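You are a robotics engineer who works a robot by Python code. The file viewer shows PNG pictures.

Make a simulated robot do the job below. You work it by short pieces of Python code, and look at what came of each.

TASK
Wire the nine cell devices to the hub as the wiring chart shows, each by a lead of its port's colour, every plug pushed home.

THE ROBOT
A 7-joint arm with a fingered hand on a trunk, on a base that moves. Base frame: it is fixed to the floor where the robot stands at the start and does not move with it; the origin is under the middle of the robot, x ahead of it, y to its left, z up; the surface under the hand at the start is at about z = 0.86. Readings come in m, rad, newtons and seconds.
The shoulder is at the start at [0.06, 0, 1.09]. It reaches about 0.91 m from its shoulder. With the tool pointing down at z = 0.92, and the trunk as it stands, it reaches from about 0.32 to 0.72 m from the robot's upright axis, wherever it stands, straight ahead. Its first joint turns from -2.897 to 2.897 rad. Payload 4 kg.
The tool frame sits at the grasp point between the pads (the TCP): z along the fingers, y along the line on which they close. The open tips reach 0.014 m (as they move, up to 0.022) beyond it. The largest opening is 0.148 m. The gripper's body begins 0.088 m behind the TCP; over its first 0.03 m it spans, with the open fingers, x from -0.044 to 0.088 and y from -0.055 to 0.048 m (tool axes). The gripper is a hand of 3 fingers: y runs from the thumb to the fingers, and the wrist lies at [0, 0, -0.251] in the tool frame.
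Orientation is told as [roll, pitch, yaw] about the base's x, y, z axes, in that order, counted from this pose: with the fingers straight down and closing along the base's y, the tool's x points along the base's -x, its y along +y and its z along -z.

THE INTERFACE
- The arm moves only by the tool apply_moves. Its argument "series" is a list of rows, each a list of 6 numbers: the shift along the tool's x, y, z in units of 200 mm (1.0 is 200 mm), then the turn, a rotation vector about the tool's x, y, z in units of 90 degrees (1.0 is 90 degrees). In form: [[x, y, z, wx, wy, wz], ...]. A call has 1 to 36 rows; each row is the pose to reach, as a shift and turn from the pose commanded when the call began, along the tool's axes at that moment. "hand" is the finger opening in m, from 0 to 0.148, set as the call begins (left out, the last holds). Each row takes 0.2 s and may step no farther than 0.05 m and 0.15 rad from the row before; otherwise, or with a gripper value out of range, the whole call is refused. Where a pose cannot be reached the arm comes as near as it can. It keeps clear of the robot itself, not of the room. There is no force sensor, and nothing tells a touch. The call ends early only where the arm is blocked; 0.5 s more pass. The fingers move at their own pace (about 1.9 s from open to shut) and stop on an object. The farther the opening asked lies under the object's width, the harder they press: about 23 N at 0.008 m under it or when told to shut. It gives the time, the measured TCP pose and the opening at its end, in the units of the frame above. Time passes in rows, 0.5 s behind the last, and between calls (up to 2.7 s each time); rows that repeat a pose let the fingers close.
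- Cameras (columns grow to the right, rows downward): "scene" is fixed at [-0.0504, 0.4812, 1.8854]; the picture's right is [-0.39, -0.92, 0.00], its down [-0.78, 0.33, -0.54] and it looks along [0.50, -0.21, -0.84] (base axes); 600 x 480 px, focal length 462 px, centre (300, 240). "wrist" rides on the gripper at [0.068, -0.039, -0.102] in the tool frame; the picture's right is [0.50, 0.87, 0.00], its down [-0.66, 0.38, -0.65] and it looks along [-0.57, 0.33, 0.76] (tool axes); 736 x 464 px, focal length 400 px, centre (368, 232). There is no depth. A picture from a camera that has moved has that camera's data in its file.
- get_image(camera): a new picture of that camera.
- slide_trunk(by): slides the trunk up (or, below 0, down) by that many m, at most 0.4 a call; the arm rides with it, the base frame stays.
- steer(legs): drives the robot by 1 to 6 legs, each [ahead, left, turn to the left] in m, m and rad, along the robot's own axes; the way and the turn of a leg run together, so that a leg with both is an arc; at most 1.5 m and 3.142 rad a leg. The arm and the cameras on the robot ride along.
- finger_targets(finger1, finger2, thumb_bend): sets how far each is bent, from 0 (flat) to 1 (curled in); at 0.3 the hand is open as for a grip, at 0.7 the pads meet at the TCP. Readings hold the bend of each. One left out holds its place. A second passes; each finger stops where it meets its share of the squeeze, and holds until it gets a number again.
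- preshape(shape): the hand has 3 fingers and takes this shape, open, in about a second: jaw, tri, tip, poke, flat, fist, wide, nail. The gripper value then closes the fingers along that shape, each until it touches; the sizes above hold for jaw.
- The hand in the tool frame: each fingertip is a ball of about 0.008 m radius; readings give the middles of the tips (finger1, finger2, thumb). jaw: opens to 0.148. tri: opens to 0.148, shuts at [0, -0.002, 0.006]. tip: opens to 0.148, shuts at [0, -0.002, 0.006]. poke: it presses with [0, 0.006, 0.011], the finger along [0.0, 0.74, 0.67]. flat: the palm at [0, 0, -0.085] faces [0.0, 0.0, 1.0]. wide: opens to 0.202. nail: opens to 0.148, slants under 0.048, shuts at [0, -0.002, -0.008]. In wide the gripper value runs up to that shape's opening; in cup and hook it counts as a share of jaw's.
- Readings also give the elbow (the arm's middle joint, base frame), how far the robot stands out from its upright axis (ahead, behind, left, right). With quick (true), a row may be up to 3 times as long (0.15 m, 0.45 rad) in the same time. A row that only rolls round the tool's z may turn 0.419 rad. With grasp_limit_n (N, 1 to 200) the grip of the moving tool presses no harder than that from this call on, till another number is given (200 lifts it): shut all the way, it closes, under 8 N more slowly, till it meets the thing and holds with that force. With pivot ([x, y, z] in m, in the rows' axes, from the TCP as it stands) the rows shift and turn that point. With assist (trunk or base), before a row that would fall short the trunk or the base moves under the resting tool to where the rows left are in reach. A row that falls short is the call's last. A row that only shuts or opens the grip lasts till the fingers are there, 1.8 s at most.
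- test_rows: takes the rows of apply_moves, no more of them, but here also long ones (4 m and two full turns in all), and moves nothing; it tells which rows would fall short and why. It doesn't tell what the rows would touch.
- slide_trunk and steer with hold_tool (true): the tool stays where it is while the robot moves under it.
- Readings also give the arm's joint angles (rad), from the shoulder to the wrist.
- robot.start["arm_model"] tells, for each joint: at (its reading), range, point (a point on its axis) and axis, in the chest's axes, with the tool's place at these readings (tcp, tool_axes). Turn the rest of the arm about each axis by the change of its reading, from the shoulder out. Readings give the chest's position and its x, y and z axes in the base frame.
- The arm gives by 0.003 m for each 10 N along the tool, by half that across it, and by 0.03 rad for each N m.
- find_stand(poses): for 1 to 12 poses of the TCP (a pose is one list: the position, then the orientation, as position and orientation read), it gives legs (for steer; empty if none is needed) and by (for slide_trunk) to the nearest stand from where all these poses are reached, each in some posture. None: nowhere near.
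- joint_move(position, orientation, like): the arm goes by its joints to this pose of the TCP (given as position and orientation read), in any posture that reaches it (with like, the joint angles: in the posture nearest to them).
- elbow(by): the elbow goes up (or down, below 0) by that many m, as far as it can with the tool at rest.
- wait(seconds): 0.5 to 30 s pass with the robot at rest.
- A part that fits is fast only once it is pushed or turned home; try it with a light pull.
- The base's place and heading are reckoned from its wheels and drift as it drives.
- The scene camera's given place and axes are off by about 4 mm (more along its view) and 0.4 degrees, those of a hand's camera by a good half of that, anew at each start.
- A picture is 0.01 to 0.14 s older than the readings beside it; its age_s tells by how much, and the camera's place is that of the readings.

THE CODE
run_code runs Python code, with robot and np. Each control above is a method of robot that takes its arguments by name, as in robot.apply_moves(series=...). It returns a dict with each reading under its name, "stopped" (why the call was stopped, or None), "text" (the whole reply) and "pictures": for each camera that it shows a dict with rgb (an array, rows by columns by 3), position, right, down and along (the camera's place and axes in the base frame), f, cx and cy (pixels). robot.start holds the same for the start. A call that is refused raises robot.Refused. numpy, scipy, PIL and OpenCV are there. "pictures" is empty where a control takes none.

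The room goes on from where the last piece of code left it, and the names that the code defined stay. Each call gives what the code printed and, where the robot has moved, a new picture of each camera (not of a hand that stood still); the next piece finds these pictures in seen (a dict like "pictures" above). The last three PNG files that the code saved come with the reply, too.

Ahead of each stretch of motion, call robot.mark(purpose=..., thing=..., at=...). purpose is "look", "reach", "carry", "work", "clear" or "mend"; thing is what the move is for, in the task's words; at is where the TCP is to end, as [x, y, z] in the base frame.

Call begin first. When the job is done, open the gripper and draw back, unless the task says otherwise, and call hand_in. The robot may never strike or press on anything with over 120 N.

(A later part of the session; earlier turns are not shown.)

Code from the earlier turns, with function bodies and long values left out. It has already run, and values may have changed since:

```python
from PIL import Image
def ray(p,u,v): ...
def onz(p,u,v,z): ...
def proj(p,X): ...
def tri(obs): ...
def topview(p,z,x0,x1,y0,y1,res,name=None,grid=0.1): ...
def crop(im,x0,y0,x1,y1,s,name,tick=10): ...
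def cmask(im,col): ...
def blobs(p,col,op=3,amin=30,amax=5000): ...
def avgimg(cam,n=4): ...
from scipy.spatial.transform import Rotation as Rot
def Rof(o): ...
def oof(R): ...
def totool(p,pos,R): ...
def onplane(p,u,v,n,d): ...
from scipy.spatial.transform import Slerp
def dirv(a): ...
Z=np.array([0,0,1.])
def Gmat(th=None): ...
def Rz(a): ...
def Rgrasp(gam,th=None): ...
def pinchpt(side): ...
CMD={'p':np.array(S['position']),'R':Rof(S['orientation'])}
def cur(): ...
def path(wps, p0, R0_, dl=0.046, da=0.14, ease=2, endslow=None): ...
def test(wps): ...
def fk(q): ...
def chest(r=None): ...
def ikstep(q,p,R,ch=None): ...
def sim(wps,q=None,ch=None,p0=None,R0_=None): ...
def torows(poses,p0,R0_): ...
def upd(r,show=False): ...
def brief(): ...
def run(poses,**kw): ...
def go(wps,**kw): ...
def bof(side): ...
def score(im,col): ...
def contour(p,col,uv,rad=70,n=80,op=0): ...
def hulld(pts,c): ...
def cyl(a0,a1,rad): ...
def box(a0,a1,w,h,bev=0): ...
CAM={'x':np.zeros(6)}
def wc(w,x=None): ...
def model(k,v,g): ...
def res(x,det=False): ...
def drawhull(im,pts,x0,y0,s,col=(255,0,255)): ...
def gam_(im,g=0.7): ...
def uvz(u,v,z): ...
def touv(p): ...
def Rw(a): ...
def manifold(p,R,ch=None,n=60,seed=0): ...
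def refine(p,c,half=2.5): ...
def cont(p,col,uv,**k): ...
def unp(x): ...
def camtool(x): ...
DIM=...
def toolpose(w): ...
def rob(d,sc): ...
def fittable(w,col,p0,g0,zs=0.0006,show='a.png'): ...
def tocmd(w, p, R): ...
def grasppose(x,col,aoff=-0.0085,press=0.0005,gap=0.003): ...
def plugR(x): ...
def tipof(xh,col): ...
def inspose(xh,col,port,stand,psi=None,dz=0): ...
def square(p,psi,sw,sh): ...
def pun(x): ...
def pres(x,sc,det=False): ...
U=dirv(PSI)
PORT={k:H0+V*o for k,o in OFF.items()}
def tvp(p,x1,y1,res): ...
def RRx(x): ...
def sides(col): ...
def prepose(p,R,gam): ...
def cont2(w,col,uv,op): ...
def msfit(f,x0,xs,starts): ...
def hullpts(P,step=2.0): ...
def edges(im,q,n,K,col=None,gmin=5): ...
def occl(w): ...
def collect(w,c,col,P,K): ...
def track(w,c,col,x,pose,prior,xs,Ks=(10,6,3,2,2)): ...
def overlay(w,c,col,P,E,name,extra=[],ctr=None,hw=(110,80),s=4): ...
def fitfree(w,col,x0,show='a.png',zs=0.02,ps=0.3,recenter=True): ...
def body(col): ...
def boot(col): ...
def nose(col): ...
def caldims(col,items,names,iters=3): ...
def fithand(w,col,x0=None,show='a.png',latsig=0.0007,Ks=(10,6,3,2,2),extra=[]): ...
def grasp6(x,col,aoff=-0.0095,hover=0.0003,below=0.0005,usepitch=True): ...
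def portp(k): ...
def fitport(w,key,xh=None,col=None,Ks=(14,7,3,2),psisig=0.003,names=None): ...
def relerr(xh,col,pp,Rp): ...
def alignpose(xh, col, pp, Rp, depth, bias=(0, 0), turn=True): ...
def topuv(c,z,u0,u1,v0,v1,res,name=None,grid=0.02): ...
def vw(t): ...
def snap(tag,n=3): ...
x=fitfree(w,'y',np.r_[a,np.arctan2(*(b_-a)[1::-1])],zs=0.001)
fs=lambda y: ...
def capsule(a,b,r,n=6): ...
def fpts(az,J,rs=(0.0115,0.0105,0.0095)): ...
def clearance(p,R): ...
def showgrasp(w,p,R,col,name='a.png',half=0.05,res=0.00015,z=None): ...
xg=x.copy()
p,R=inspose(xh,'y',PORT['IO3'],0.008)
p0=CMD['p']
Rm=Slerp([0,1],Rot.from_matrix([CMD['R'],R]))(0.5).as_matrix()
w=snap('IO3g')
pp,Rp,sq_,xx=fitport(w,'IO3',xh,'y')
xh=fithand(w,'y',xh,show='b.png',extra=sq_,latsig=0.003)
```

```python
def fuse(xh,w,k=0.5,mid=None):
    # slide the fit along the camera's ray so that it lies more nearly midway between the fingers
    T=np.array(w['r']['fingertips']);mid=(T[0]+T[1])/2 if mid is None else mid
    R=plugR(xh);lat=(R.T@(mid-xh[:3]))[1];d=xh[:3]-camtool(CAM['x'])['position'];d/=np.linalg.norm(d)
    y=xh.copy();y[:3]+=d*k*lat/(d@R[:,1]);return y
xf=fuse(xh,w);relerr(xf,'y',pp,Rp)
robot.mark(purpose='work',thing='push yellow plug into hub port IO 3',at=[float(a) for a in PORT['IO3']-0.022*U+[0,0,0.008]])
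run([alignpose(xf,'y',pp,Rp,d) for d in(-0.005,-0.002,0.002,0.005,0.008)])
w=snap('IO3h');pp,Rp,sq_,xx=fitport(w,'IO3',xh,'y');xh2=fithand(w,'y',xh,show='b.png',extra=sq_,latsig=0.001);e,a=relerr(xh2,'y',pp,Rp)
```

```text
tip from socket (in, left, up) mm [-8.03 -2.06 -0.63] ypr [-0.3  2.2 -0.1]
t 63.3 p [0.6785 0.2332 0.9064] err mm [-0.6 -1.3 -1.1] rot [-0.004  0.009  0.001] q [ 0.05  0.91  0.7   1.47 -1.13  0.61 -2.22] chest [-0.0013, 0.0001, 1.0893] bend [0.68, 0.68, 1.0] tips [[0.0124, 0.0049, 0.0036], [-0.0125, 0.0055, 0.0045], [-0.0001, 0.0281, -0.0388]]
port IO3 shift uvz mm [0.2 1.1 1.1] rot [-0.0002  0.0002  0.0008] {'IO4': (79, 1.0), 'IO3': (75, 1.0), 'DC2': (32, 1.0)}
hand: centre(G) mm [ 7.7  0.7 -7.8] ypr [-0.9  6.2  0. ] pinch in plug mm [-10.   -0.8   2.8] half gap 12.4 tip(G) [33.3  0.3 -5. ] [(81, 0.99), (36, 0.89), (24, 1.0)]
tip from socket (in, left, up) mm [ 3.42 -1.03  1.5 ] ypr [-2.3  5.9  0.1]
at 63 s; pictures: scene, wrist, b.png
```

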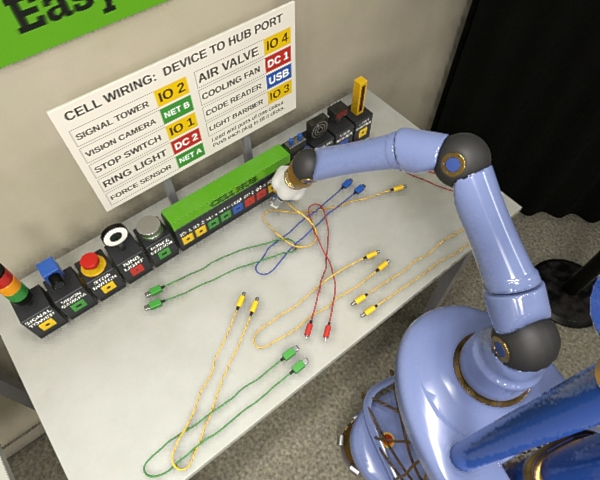

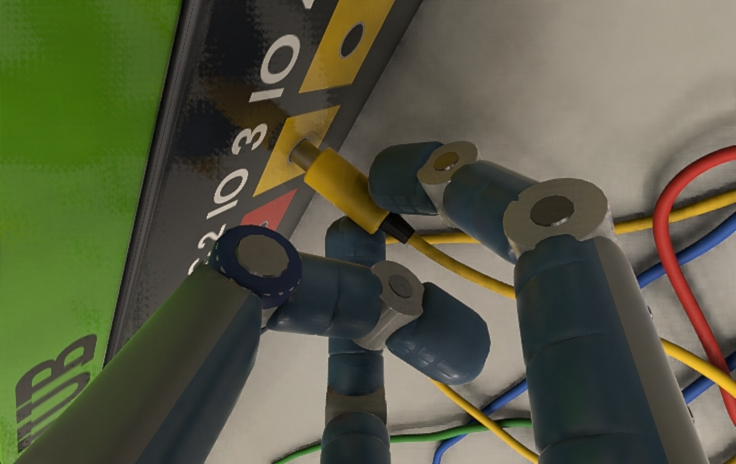

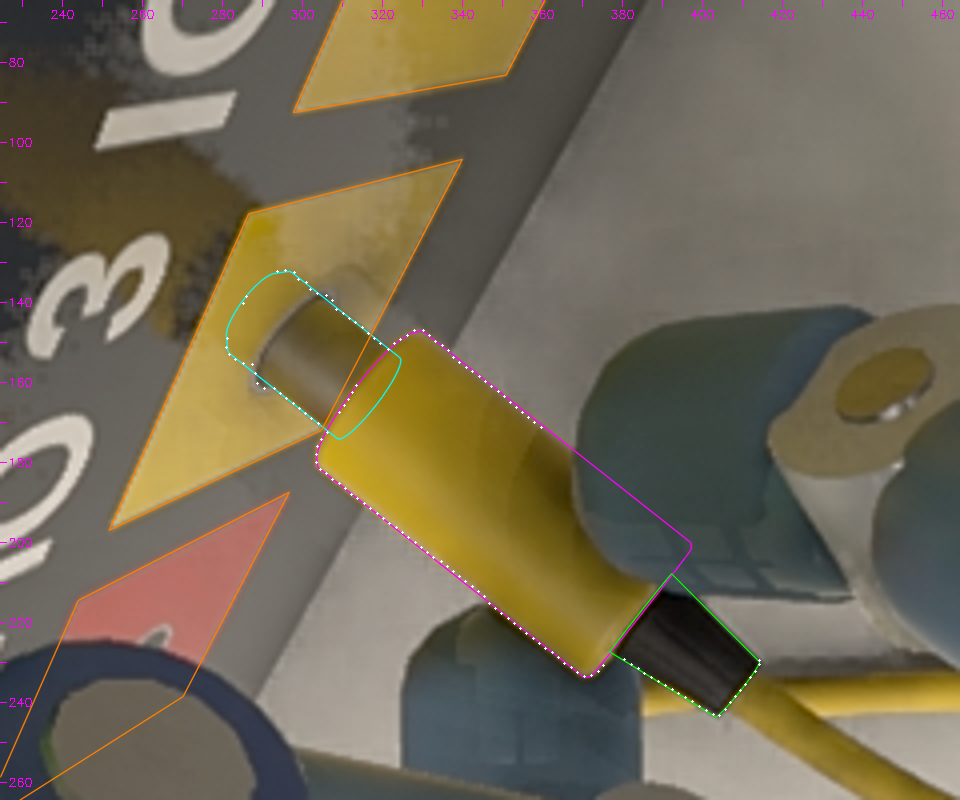

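```python
def fitseated(w,col,xh,pp,Rp,show='b.png',extra=[],Ks=(6,3,2,2),sig=0.0002,d0=None):
    ct=camtool(CAM['x']);nl=DIM[col]['nl'];Lh=DIM[col]['L']/2
    a=Rot.from_matrix(Rp.T@plugR(xh)).as_euler('ZYX');d=(Rp.T@(tipof(xh,col)-pp))[0] if d0 is None else d0
    y=np.r_[d,0,0,a[0],-a[1],a[2]]   # depth, offsets at the mouth, angles against the socket
    def cen(y): R=Rp@RRx(y);return pp+Rp@np.r_[0,y[1:3]]+R[:,0]*(y[0]-nl-Lh),R
    def pose(y):
        c_,R=cen(y)
        def P(m):
            m=m.copy();m[:,0]=np.minimum(m[:,0],Lh+max(nl-y[0],1e-4));return m@R.T+c_
        return P
    y,E,st=track(w,ct,col,y,pose,lambda y:np.r_[y[1:3]/sig*6,y[3]/0.1,y[5]/(0.01 if col in'yr' else 0.05)*2],[.001]*3+[.05]*3,Ks)
    c_,R=cen(y);e=Rot.from_matrix(Gmat().T@R).as_euler('ZYX');x=np.r_[c_,e[0],-e[1],e[2]]
    T=np.array(w['r']['fingertips']);mid=(T[0]+T[1])/2
    print('seated: depth mm %.1f of %.1f'%(y[0]*1e3,nl*1e3),'off',(y[1:3]*1e3).round(1),'ypr',np.degrees(y[3:]).round(1),'pinch in plug',(R.T@(mid-c_)*1e3).round(1),st)
    if show: overlay(w,ct,col,pose(y),E,show,extra,ctr=(345,165),hw=(120,100))
    return x,y
xs_,ys=fitseated(w,'y',xh2,pp,Rp,extra=sq_)
for t in('IO3c','IO3d'):
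    q=vw(t);p1,R1,s1,_=fitport(q,'IO3',xh2,'y');fitseated(q,'y',fithand(q,'y',show=None,Ks=(14,10,6,3,2)),p1,R1,show=None)
```

```text
seated: depth mm 3.5 of 11.8 off [-0. -0.] ypr [-0.4  3.4 -0. ] pinch in plug [-10.1  -0.6   2.5] [(81, 1.0), (33, 0.88), (23, 1.0)]
port IO3 shift uvz mm [0.3 1.2 0.8] rot [-0.0002  0.0004  0.0002] {'IO4': (82, 1.0), 'IO3': (59, 1.0), 'DC2': (29, 1.0)}
hand: centre(G) mm [ 3.8  0.3 -9.6] ypr [0.6 2.6 0. ] pinch in plug mm [-7.9 -0.2  0.6] half gap 12.7 tip(G) [29.5  0.6 -8.5] [(82, 0.99), (32, 0.75), (34, 1.0)]
seated: depth mm 2.7 of 11.8 off [-0. -0.] ypr [0.2 1.4 0. ] pinch in plug [-7.9 -0.4  0.9] [(82, 0.98), (36, 0.94), (34, 1.0)]
port IO3 shift uvz mm [0.3 1.1 0.9] rot [-0.0002  0.0003  0.0001] {'IO4': (81, 1.0), 'IO3': (42, 0.98), 'DC2': (28, 1.0)}
hand: centre(G) mm [  4.9  -1.2 -14.1] ypr [ 2.5 11.9  0. ] pinch in plug mm [-4.  -0.1  3.8] half gap 11.9 tip(G) [30.  -0.1 -8.8] [(76, 0.88), (36, 0.78), (20, 0.95)]
seated: depth mm 3.0 of 11.8 off [-0. -0.] ypr [ 3.3 10.7 -0. ] pinch in plug [-3.9  0.3  3.4] [(76, 0.87), (36, 0.44), (19, 0.26)]
at 63 s; pictures: b.png
```

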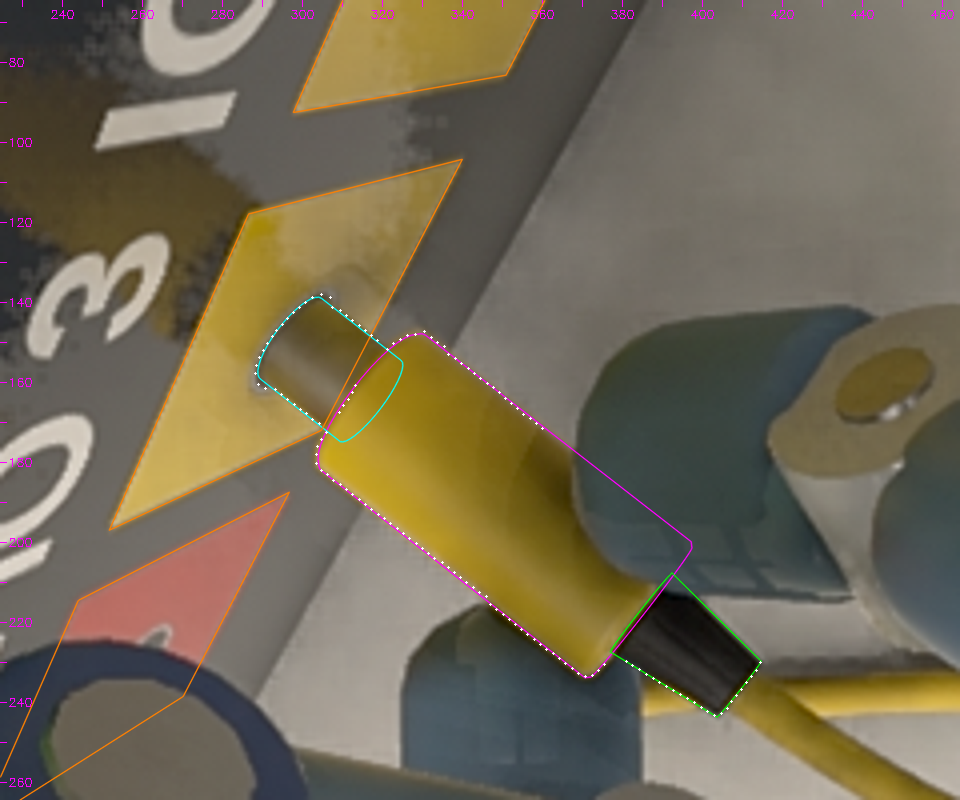

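```python
run([alignpose(xs_,'y',pp,Rp,d) for d in(0.0045,0.010,0.0155)])
w=snap('IO3i');pp,Rp,sq_,xx=fitport(w,'IO3',xs_,'y',names=['IO4','AV','IO3'],Ks=(8,5,3,2))
Image.fromarray(crop(gam_(w['rgb']),250,90,490,290,4,None)).save('a.png')
xs2,ys=fitseated(w,'y',xs_,pp,Rp,extra=sq_,Ks=(14,10,6,3,2))
```

```text
t 64.3 p [0.6892 0.2365 0.9092] err mm [-1.9 -1.1 -0.1] rot [-0.002  0.005 -0.001] q [ 0.05  0.98  0.76  1.34 -1.05  0.72 -2.37] chest [-0.0012, -0.0009, 1.0885] bend [0.69, 0.69, 1.0] tips [[0.0111, 0.0063, 0.0023], [-0.0111, 0.0065, 0.0032], [-0.0001, 0.0281, -0.0388]]
port IO3 shift uvz mm [0.5 1.4 0.9] rot [-0.0001  0.0003  0.0003] {'IO4': (86, 0.99), 'IO3': (12, 1.0)}
seated: depth mm 16.2 of 11.8 off [0. 0.] ypr [-4.7 17.2  0. ] pinch in plug [-11.   -2.7  11.4] [(51, 0.8), 0, 0]
at 64 s; pictures: scene, wrist, a.png, b.png
```

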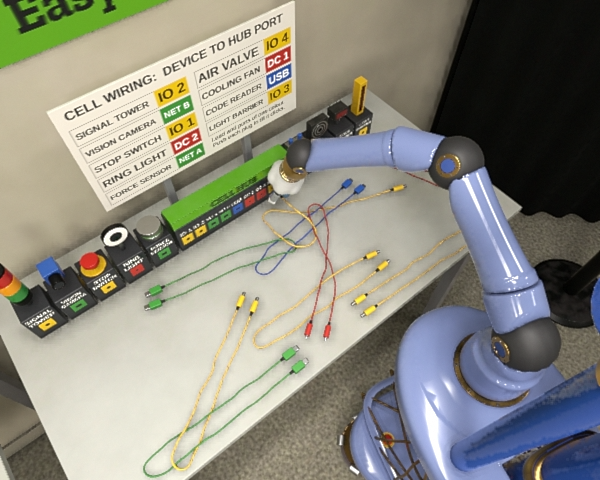

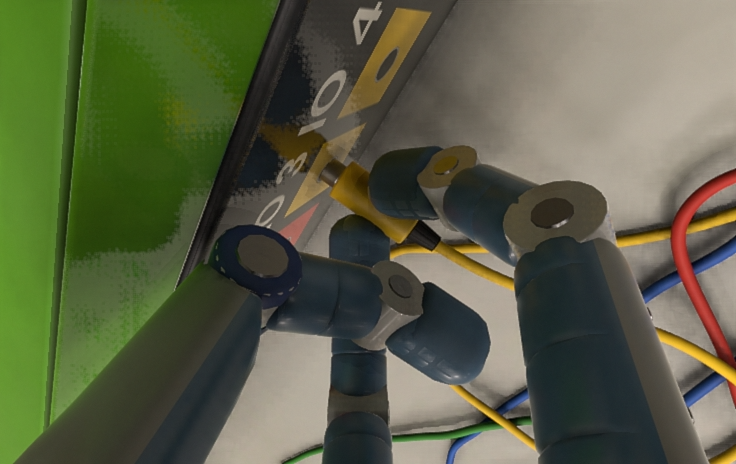

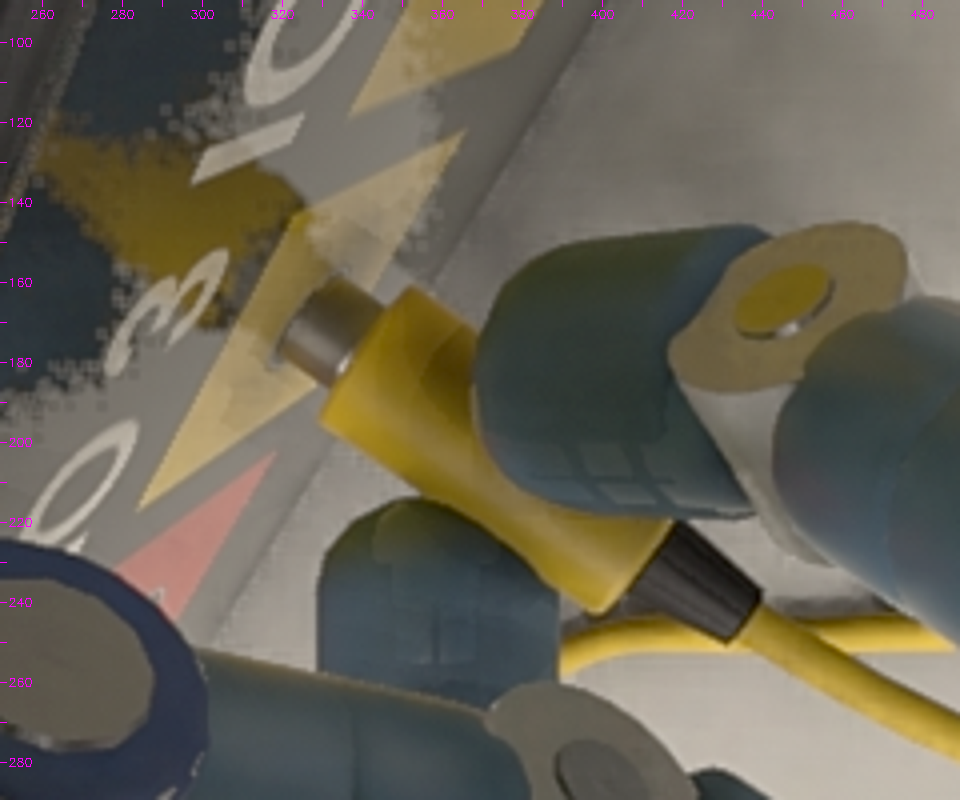

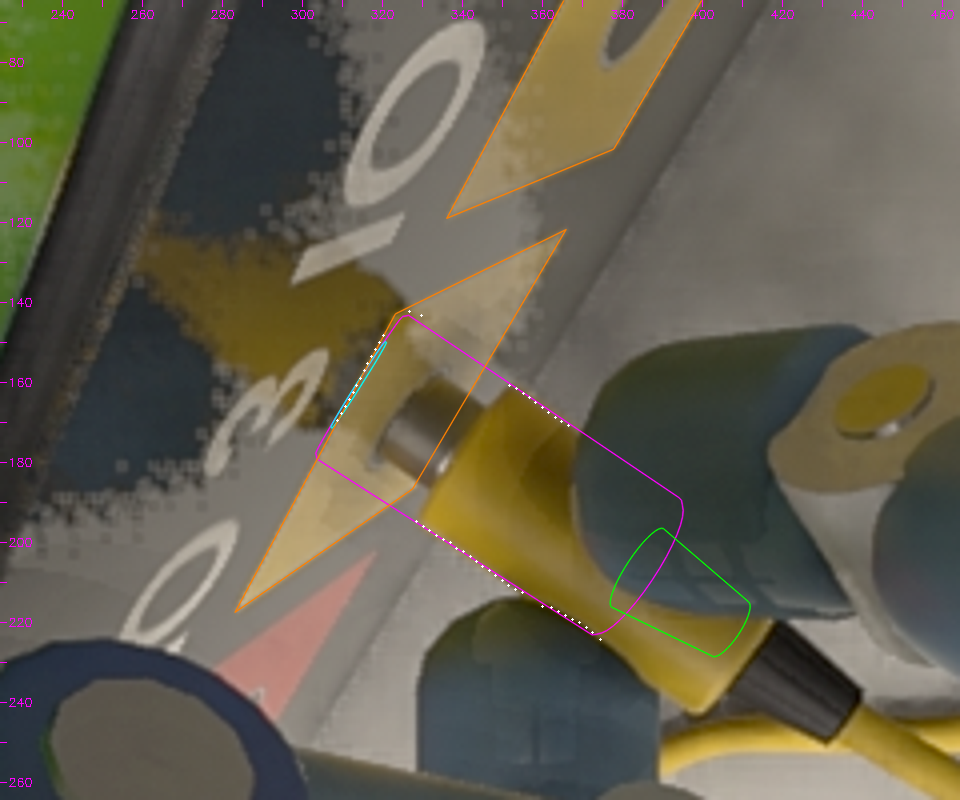

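```python
xi=xs_.copy();xi[4]+=0.12
xs2,ys=fitseated(w,'y',xi,pp,Rp,extra=sq_,Ks=(6,4,3,2),d0=0.005)
```

```text
seated: depth mm 5.8 of 11.8 off [-0. -0.] ypr [-7.  19.2  0. ] pinch in plug [-0.  -3.6 12.1] [(63, 0.7), (27, 0.7), (10, 0.8)]
at 64 s; pictures: b.png
```

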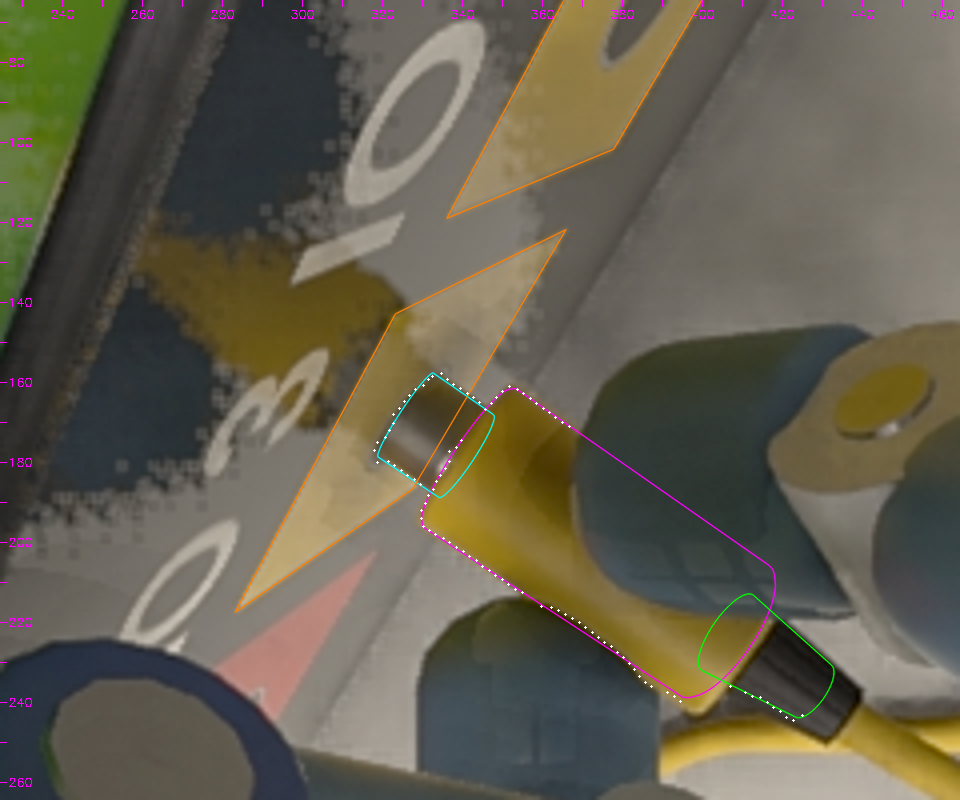

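```python
def fitseated(w,col,xh,pp,Rp,show='b.png',extra=[],Ks=(5,3,2,2),sig=0.0002,y0=None,held=True,quiet=False):
    ct=camtool(CAM['x']);nl=DIM[col]['nl'];Lh=DIM[col]['L']/2
    T=np.array(w['r']['fingertips']);mid=(T[0]+T[1])/2
    def cen(y): R=Rp@RRx(y);return pp+Rp@np.r_[0,y[1:3]]+R[:,0]*(y[0]-nl-Lh),R
    def pose(y):
        c_,R=cen(y)
        def P(m):
            m=m.copy();m[:,0]=np.minimum(m[:,0],Lh+max(nl-y[0],1e-4));return m@R.T+c_
        return P
    def prior(y):
        c_,R=cen(y);return np.r_[y[1:3]/sig*6,y[3]/0.1,y[5]/(0.01 if col in'yr' else 0.05)*2,(R.T@(mid-c_))[1]/0.0005*4*held]
    best=None
    for y in (y0 or [(d,p) for d in(0.003,0.006,0.009,nl) for p in(0,0.12)]):
        y,E,st=track(w,ct,col,np.r_[y[0],0,0,0,y[1],0],pose,prior,[.001]*3+[.05]*3,Ks)
        sc=sum(s_[0]*s_[1] for s_ in st if s_)-(1000 if y[0]>nl+0.0015 else 0)
        if best is None or sc>best[0]: best=(sc,y,E,st)
    _,y,E,st=best
    c_,R=cen(y);e=Rot.from_matrix(Gmat().T@R).as_euler('ZYX');x=np.r_[c_,e[0],-e[1],e[2]]
    print('seated: depth mm %.1f of %.1f'%(y[0]*1e3,nl*1e3),'off',(y[1:3]*1e3).round(1),'ypr',np.degrees(y[3:]).round(1),'pinch in plug',(R.T@(mid-c_)*1e3).round(1),st)
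    if show: overlay(w,ct,col,pose(y),E,show,extra,ctr=(360,180),hw=(120,100))
    return x,y
xs2,ys=fitseated(w,'y',xi,pp,Rp,extra=sq_)
```

```text
seated: depth mm 5.9 of 11.8 off [-0. -0.] ypr [1.8 4.7 0. ] pinch in plug [-2.8 -0.1  6.8] [(66, 0.73), (27, 0.7), (17, 0.41)]
at 64 s; pictures: b.png
```

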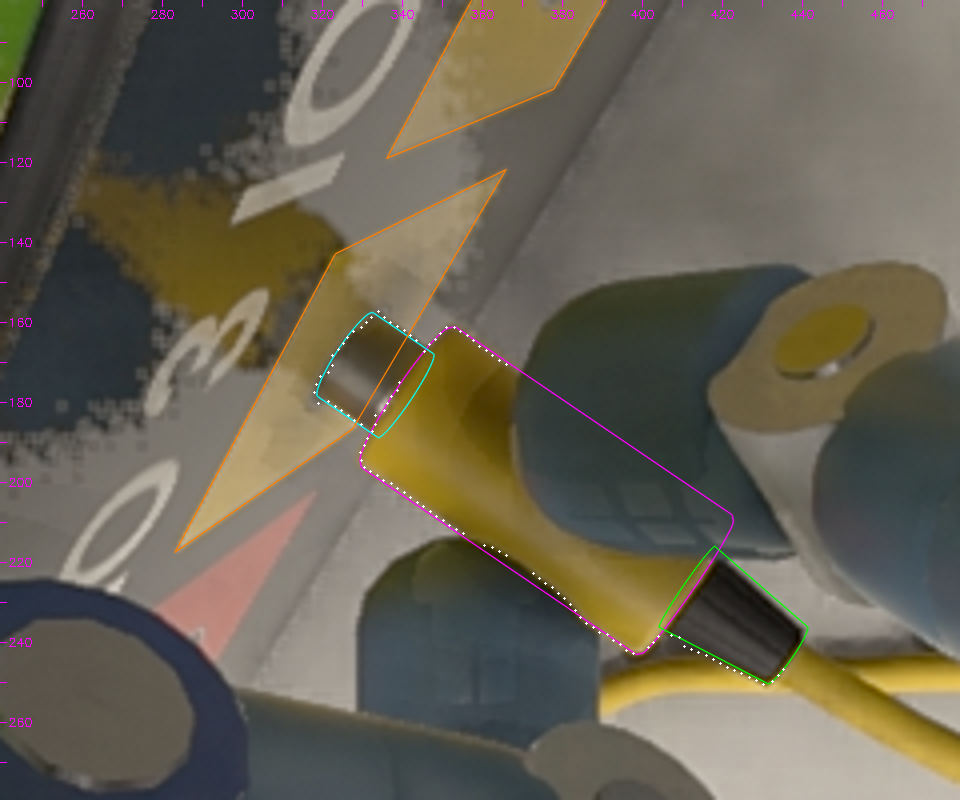

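```python
upd(robot.finger_targets(finger1=0.635,finger2=0.635));brief()
w=snap('IO3j');pp,Rp,sq_,xx=fitport(w,'IO3',xs2,'y',names=['IO4','AV','IO3'],Ks=(8,5,3,2))
xs3,ys=fitseated(w,'y',xs2,pp,Rp,extra=sq_,held=False)
```

```text
t 65.5 p [0.6917 0.237  0.9076] err mm [ 0.6 -0.6 -1.7] rot [-0.001 -0.001 -0.001] q [ 0.05  0.98  0.75  1.34 -1.05  0.72 -2.37] chest [-0.002, -0.0003, 1.0897] bend [0.63, 0.63, 1.0] tips [[0.0178, 0.0108, 0.0058], [-0.0189, 0.0109, 0.006], [-0.0001, 0.0281, -0.0388]]
port IO3 shift uvz mm [0.1 1.9 0.5] rot [-0.0001  0.0004  0.0002] {'IO4': (74, 1.0), 'IO3': (19, 1.0)}
seated: depth mm 6.2 of 11.8 off [-0. -0.] ypr [ 0.   6.7 -0. ] pinch in plug [-3.3 -0.5  0.8] [(87, 0.71), (27, 0.44), (35, 0.71)]
at 65 s; pictures: scene, wrist, b.png
```

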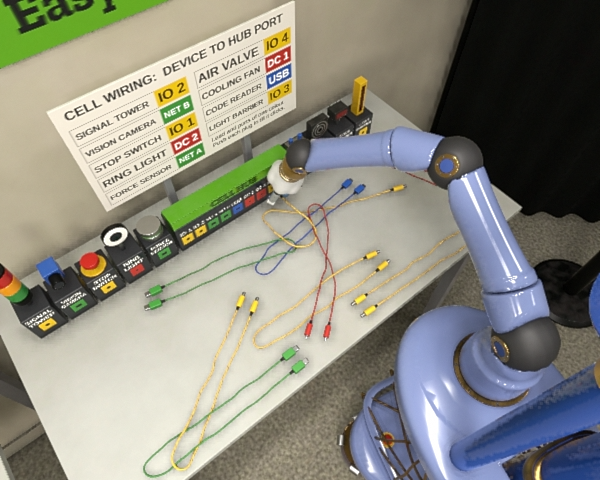

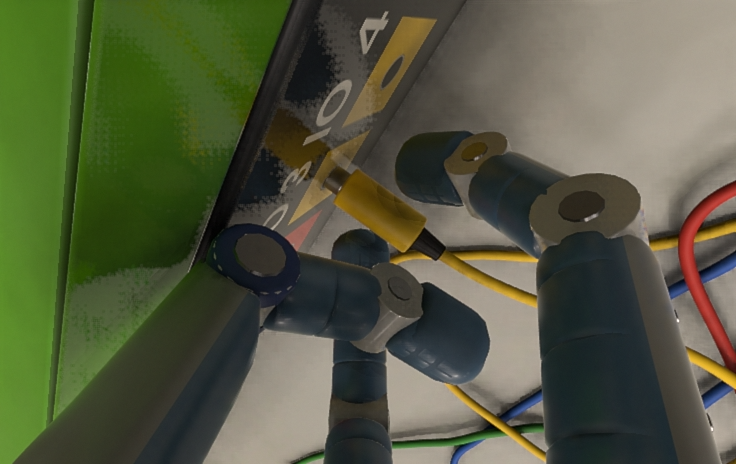

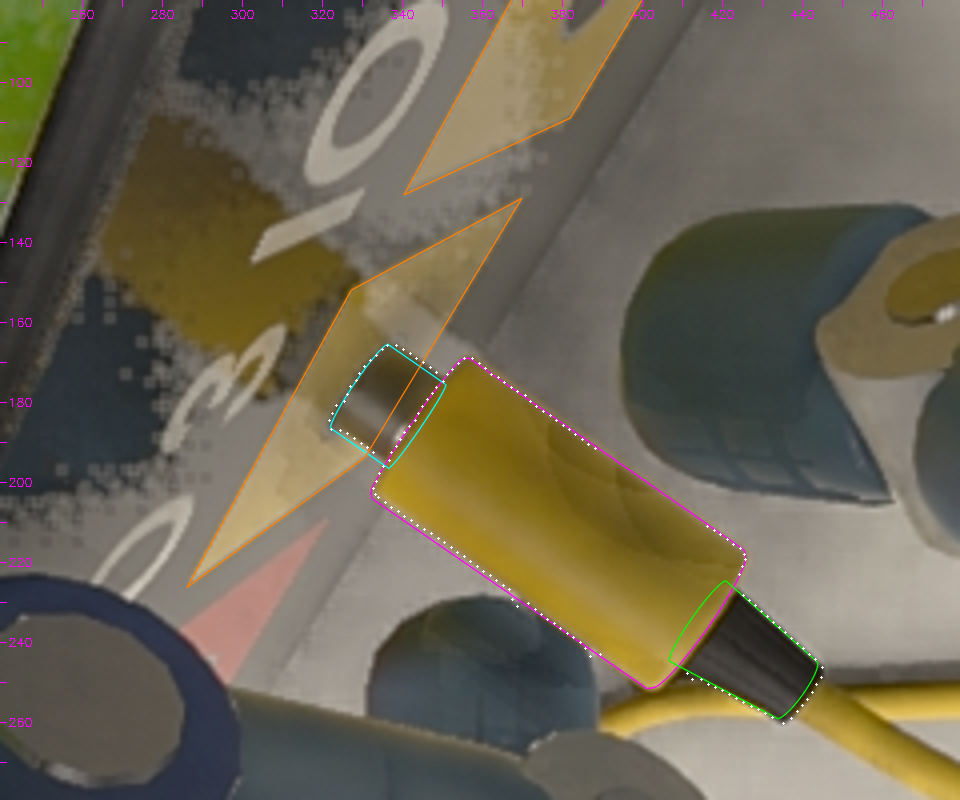

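```python
Lh=DIM['y']['L']/2
tgt=xs3[:3]+plugR(xs3)[:,0]*(-Lh-0.0085)+Rp[:,2]*0.0005     # in the tool frame
Rr=Rp@Gmat().T
p=CMD['p']+CMD['R']@(tgt-Rr@pinchpt(0.0095));R=CMD['R']@Rr
robot.mark(purpose='work',thing='push yellow plug home in hub port IO 3',at=[float(a) for a in p])
go([(p,R)],dl=0.012,ease=1)
upd(robot.finger_targets(finger1=0.688,finger2=0.688));brief()
w=snap('IO3k');pp,Rp,sq_,xx=fitport(w,'IO3',xs3,'y',Ks=(8,5,3,2))
xs4,ys=fitseated(w,'y',xs3,pp,Rp,extra=sq_,held=True)
```

```text
t 66.8 p [0.6683 0.2322 0.9048] err mm [ 0.8 -0.2  0.2] rot [ 0.001 -0.001 -0.002] q [ 0.06  0.88  0.69  1.53 -1.15  0.57 -2.2 ] chest [-0.0019, -0.0003, 1.0897] bend [0.63, 0.63, 1.0] tips [[0.0191, 0.011, 0.0054], [-0.0173, 0.011, 0.0061], [-0.0001, 0.0276, -0.0379]]
t 68.1 p [0.6679 0.2321 0.9045] err mm [ 0.4 -0.3 -0.1] rot [-0.001  0.002 -0.004] q [ 0.06  0.88  0.69  1.53 -1.15  0.57 -2.2 ] chest [-0.002, -0.0003, 1.0897] bend [0.69, 0.67, 1.0] tips [[0.0098, 0.0052, 0.005], [-0.0113, 0.0066, 0.0073], [0.0, 0.0286, -0.0412]]
port IO3 shift uvz mm [0.1 1.1 0.6] rot [-0.0003  0.0005  0.0004] {'IO4': (63, 1.0), 'IO3': (74, 1.0), 'DC2': (49, 1.0)}
seated: depth mm 5.7 of 11.8 off [0. 0.] ypr [-2.2  1.3 -0. ] pinch in plug [-21.9  -0.1  -3.1] [(92, 0.96), (26, 0.88), (16, 0.81)]
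at 68 s; pictures: scene, wrist, b.png
```

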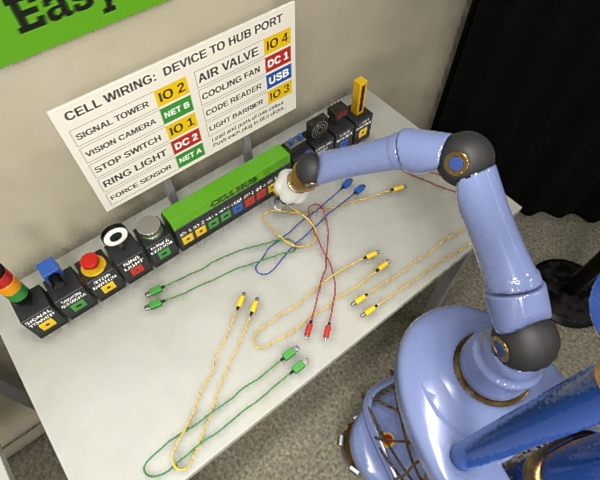

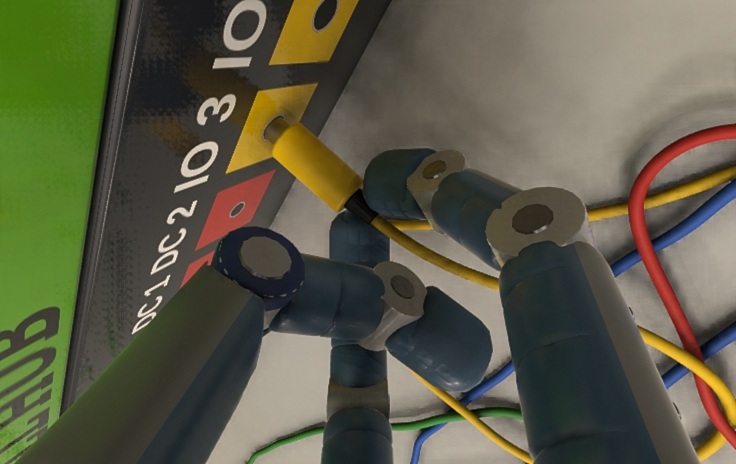

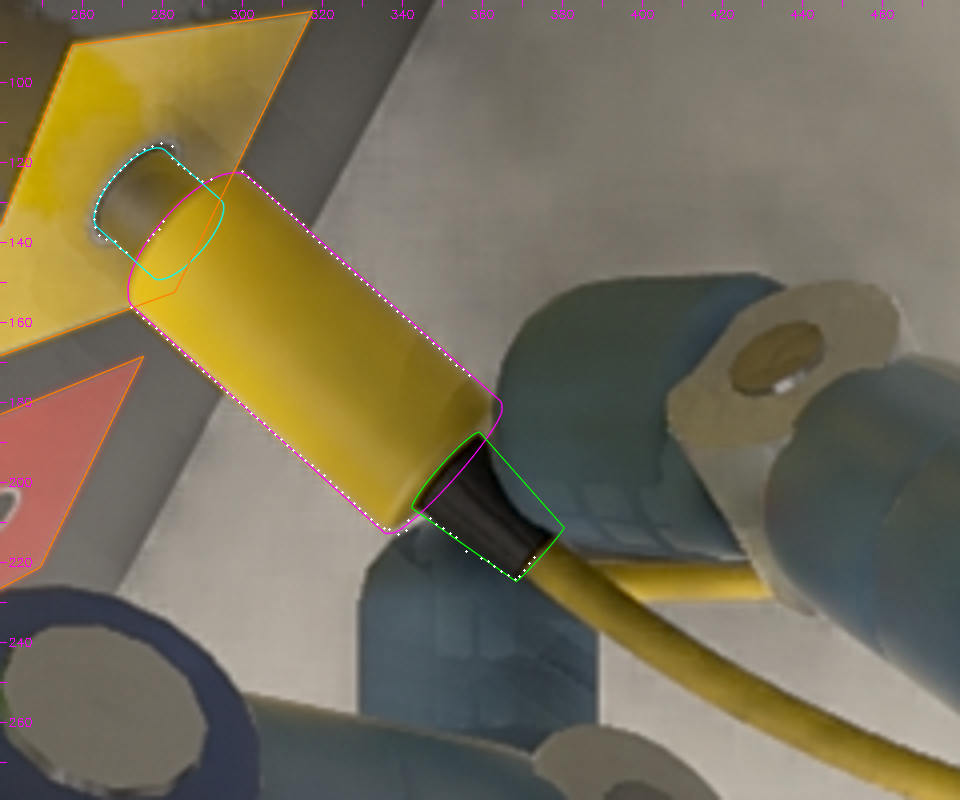

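```python
ax=CMD['R']@Rp[:,0];p0=CMD['p'].copy();R=CMD['R']
run([(p0+ax*d+Z*h_,R) for d,h_ in((0.002,0.002),(0.005,0.0025),(0.008,0.0025),(0.011,0.0025))])
w=snap('IO3l');pp,Rp,sq_,xx=fitport(w,'IO3',xs4,'y',Ks=(8,5,3,2))
xs5,ys=fitseated(w,'y',xs4,pp,Rp,extra=sq_,held=True)
```

```text
t 69.4 p [0.6787 0.233  0.905 ] err mm [ 0.6 -2.3 -2.2] rot [-0.002  0.004 -0.004] q [ 0.05  0.91  0.7   1.47 -1.13  0.6  -2.25] chest [-0.0019, -0.0004, 1.0897] bend [0.68, 0.66, 1.0] tips [[0.0111, 0.0046, 0.0051], [-0.0137, 0.0008, 0.0082], [-0.0009, 0.0279, -0.0398]]
port IO3 shift uvz mm [0.5 0.3 0.6] rot [-0.0003  0.0004  0.0008] {'IO4': (83, 1.0), 'IO3': (57, 1.0), 'DC2': (29, 1.0)}
seated: depth mm 6.5 of 11.8 off [0. 0.] ypr [-1.2 -4.2 -0. ] pinch in plug [-8.2 -0.  -3.2] [(68, 0.97), (22, 0.36), (21, 0.81)]
at 69 s; pictures: scene, wrist, b.png
```

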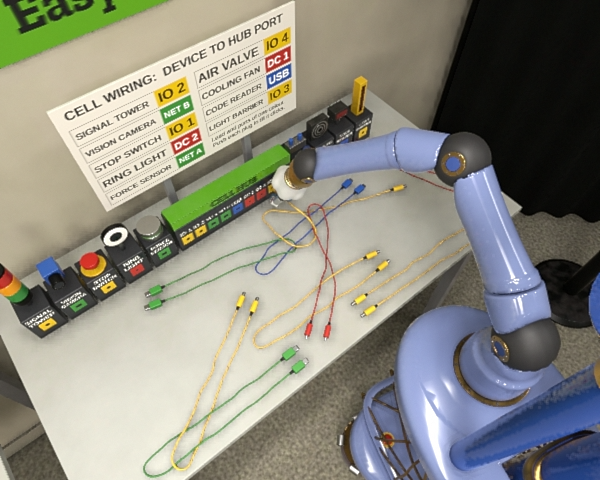

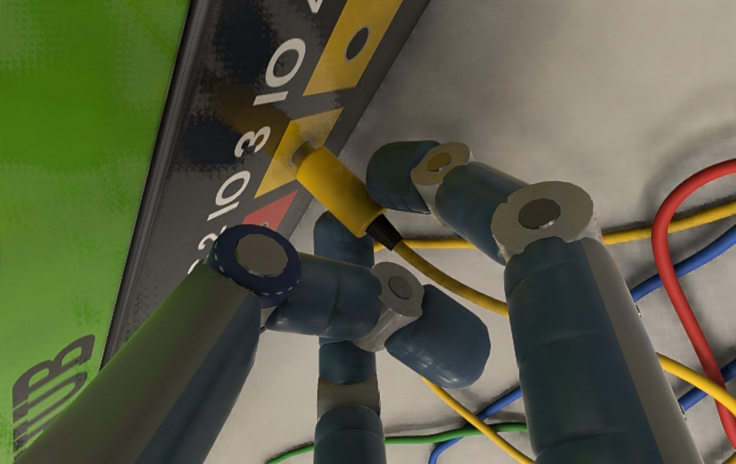

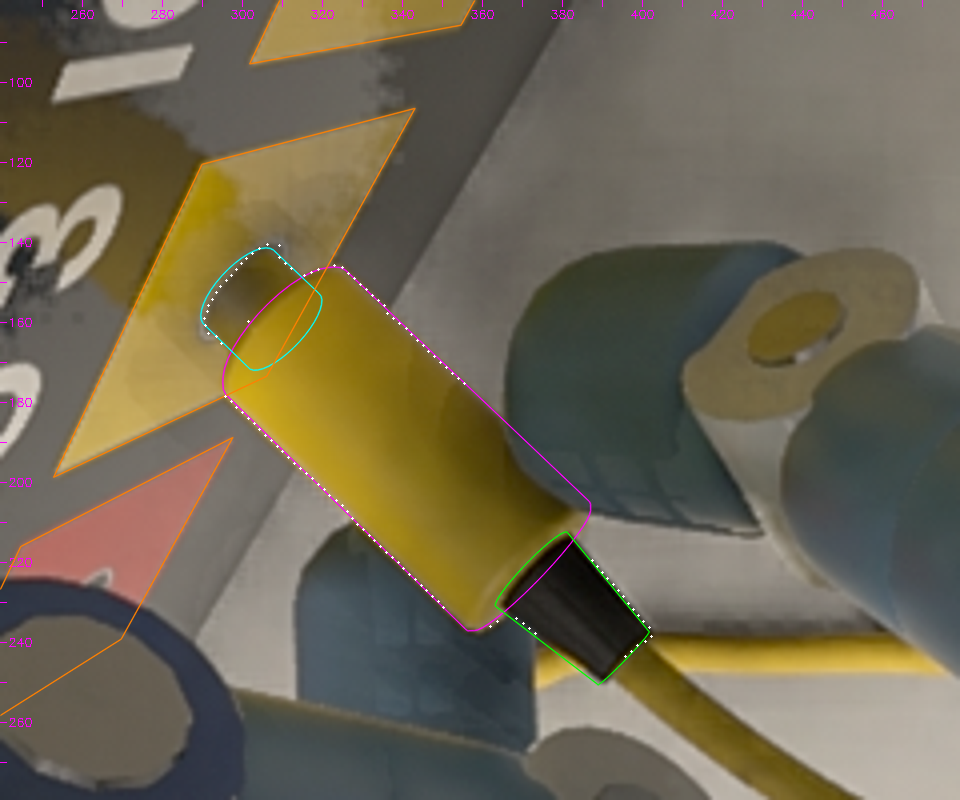

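```python
robot.mark(purpose='mend',thing='yellow plug in IO 3, take it firmly by the boot',at=[float(a) for a in CMD['p']-0.012*U])
upd(robot.finger_targets(finger1=0.64,finger2=0.64));brief()
w=snap('IO3m');pp,Rp,sq_,xx=fitport(w,'IO3',xs5,'y',Ks=(8,5,3,2));xs6,ys=fitseated(w,'y',xs5,pp,Rp,extra=sq_,held=False,show='a.png')
tgt=pp+Rp@np.array([ys[0]-0.0118-0.0278-0.0075,0,-0.001]);Rr=Rp@Gmat().T
p=CMD['p']+CMD['R']@(tgt-Rr@pinchpt(0.011));R=CMD['R']@Rr
go([(p,R)],dl=0.012,ease=1)
upd(robot.finger_targets(finger1=0.678,finger2=0.678))
upd(robot.finger_targets(finger1=0.85,finger2=0.85));brief()
w=snap('IO3n');pp,Rp,sq_,xx=fitport(w,'IO3',xs4,'y',Ks=(8,5,3,2));xs7,ys=fitseated(w,'y',xs4,pp,Rp,extra=sq_,held=True)
```

```text
t 70.6 p [0.6783 0.2353 0.9081] err mm [ 0.2 -0.   0.9] rot [-0.001  0.002 -0.002] q [ 0.05  0.91  0.7   1.47 -1.13  0.6  -2.25] chest [-0.002, -0.0003, 1.0897] bend [0.64, 0.64, 1.0] tips [[0.0162, 0.0098, 0.0059], [-0.0164, 0.0096, 0.0067], [-0.0006, 0.0287, -0.0392]]
port IO3 shift uvz mm [0.9 0.5 1.1] rot [-0.0002  0.0002 -0.    ] {'IO4': (80, 1.0), 'IO3': (58, 1.0), 'DC2': (32, 1.0)}
seated: depth mm 6.2 of 11.8 off [0. 0.] ypr [-1.5  0.3  0. ] pinch in plug [-14.2  -0.6  -3.1] [(91, 0.92), (24, 0.83), (37, 1.0)]
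t 71.5 p [0.6677 0.2324 0.9057] err mm [-0.8 -0.1 -1.8] rot [-0.001 -0.     0.002] q [ 0.06  0.88  0.69  1.52 -1.14  0.57 -2.22] chest [-0.002, -0.0002, 1.0897] bend [0.64, 0.64, 1.0] tips [[0.0162, 0.0098, 0.0059], [-0.016, 0.0093, 0.0067], [0.0009, 0.0279, -0.0381]]
t 73.6 p [0.6687 0.2306 0.9048] err mm [ 0.2 -1.9 -2.7] rot [-0.001  0.005  0.001] q [ 0.06  0.88  0.69  1.53 -1.14  0.57 -2.22] chest [-0.002, -0.0003, 1.0897] bend [0.71, 0.71, 1.0] tips [[0.0077, 0.0032, 0.0035], [-0.0079, 0.0021, 0.0024], [0.0002, 0.0278, -0.0411]]
port IO3 shift uvz mm [1.3 0.5 0.1] rot [-0.0003  0.0002  0.0011] {'IO4': (63, 1.0), 'IO3': (69, 0.99), 'DC2': (48, 1.0)}
seated: depth mm 6.2 of 11.8 off [0. 0.] ypr [-0.1 -6.7 -0. ] pinch in plug [-21.2  -0.1  -3.4] [(85, 1.0), (22, 0.36), (15, 0.93)]
at 74 s; pictures: scene, wrist, a.png, b.png
```

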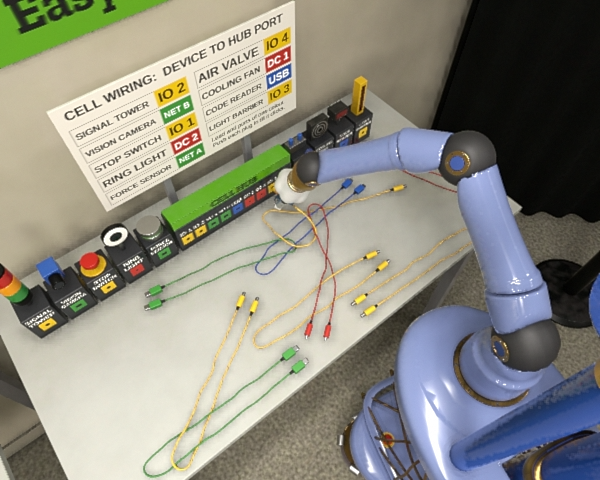

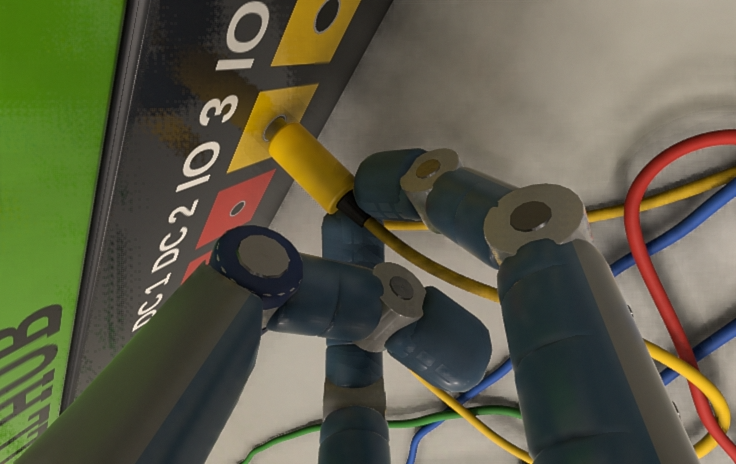

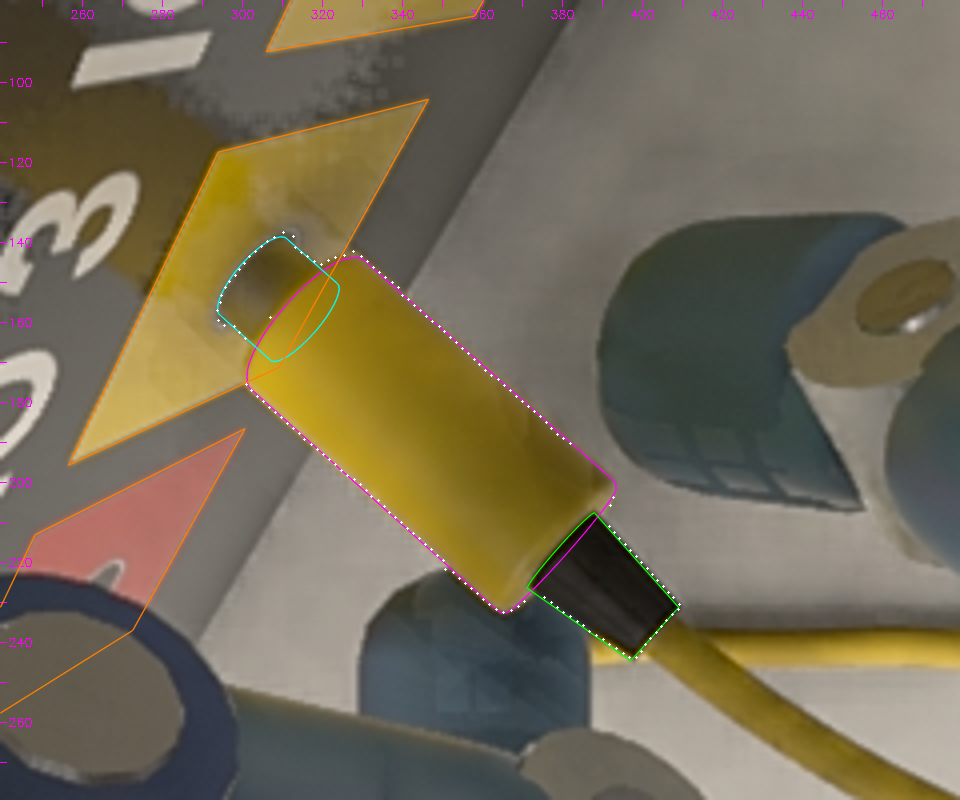

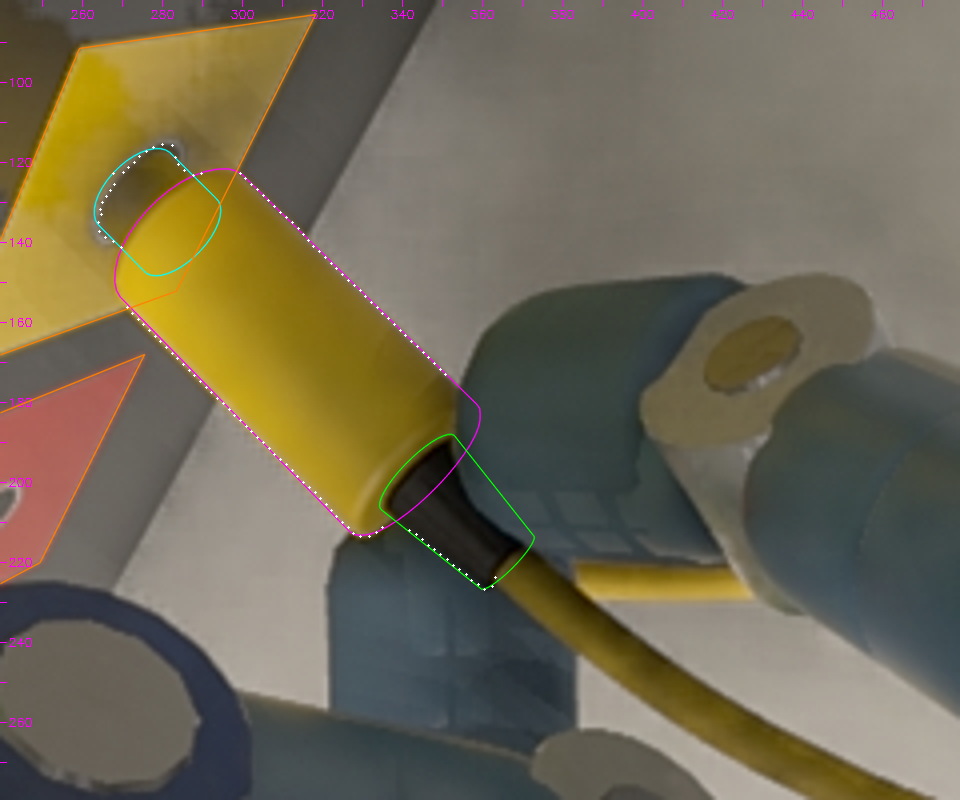

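```python
robot.mark(purpose='work',thing='push yellow plug home in hub port IO 3',at=[float(a) for a in CMD['p']+0.012*U-0.005*Z])
ax=CMD['R']@Rp[:,0];p0=CMD['p'].copy();R=CMD['R']
run([(p0+ax*d+Z*h_,R) for d,h_ in((0.0,-0.004),(0.003,-0.005),(0.006,-0.005),(0.009,-0.005),(0.012,-0.005))])
w=snap('IO3o');pp,Rp,sq_,xx=fitport(w,'IO3',xs7,'y',Ks=(8,5,3,2));xs8,ys=fitseated(w,'y',xs4,pp,Rp,extra=sq_,held=True)
```

```text
t 75.1 p [0.6744 0.2345 0.9009] err mm [-5.7 -1.2 -1.6] rot [-0.003  0.006  0.003] q [ 0.05  0.92  0.7   1.48 -1.13  0.59 -2.25] chest [-0.0021, 0.0003, 1.0897] bend [0.71, 0.71, 1.0] tips [[0.0043, 0.0079, 0.0028], [-0.0035, 0.0071, 0.0028], [0.0005, 0.0276, -0.0391]]
port IO3 shift uvz mm [-0.5  1.4  1.3] rot [-0.0002  0.0004 -0.0002] {'IO4': (74, 1.0), 'IO3': (62, 1.0), 'DC2': (38, 1.0)}
seated: depth mm 7.4 of 11.8 off [0. 0.] ypr [-1.3 -2.4 -0. ] pinch in plug [-18.9  -0.   -7. ] [(94, 0.98), (20, 0.35), (11, 1.0)]
at 75 s; pictures: scene, wrist, b.png
```

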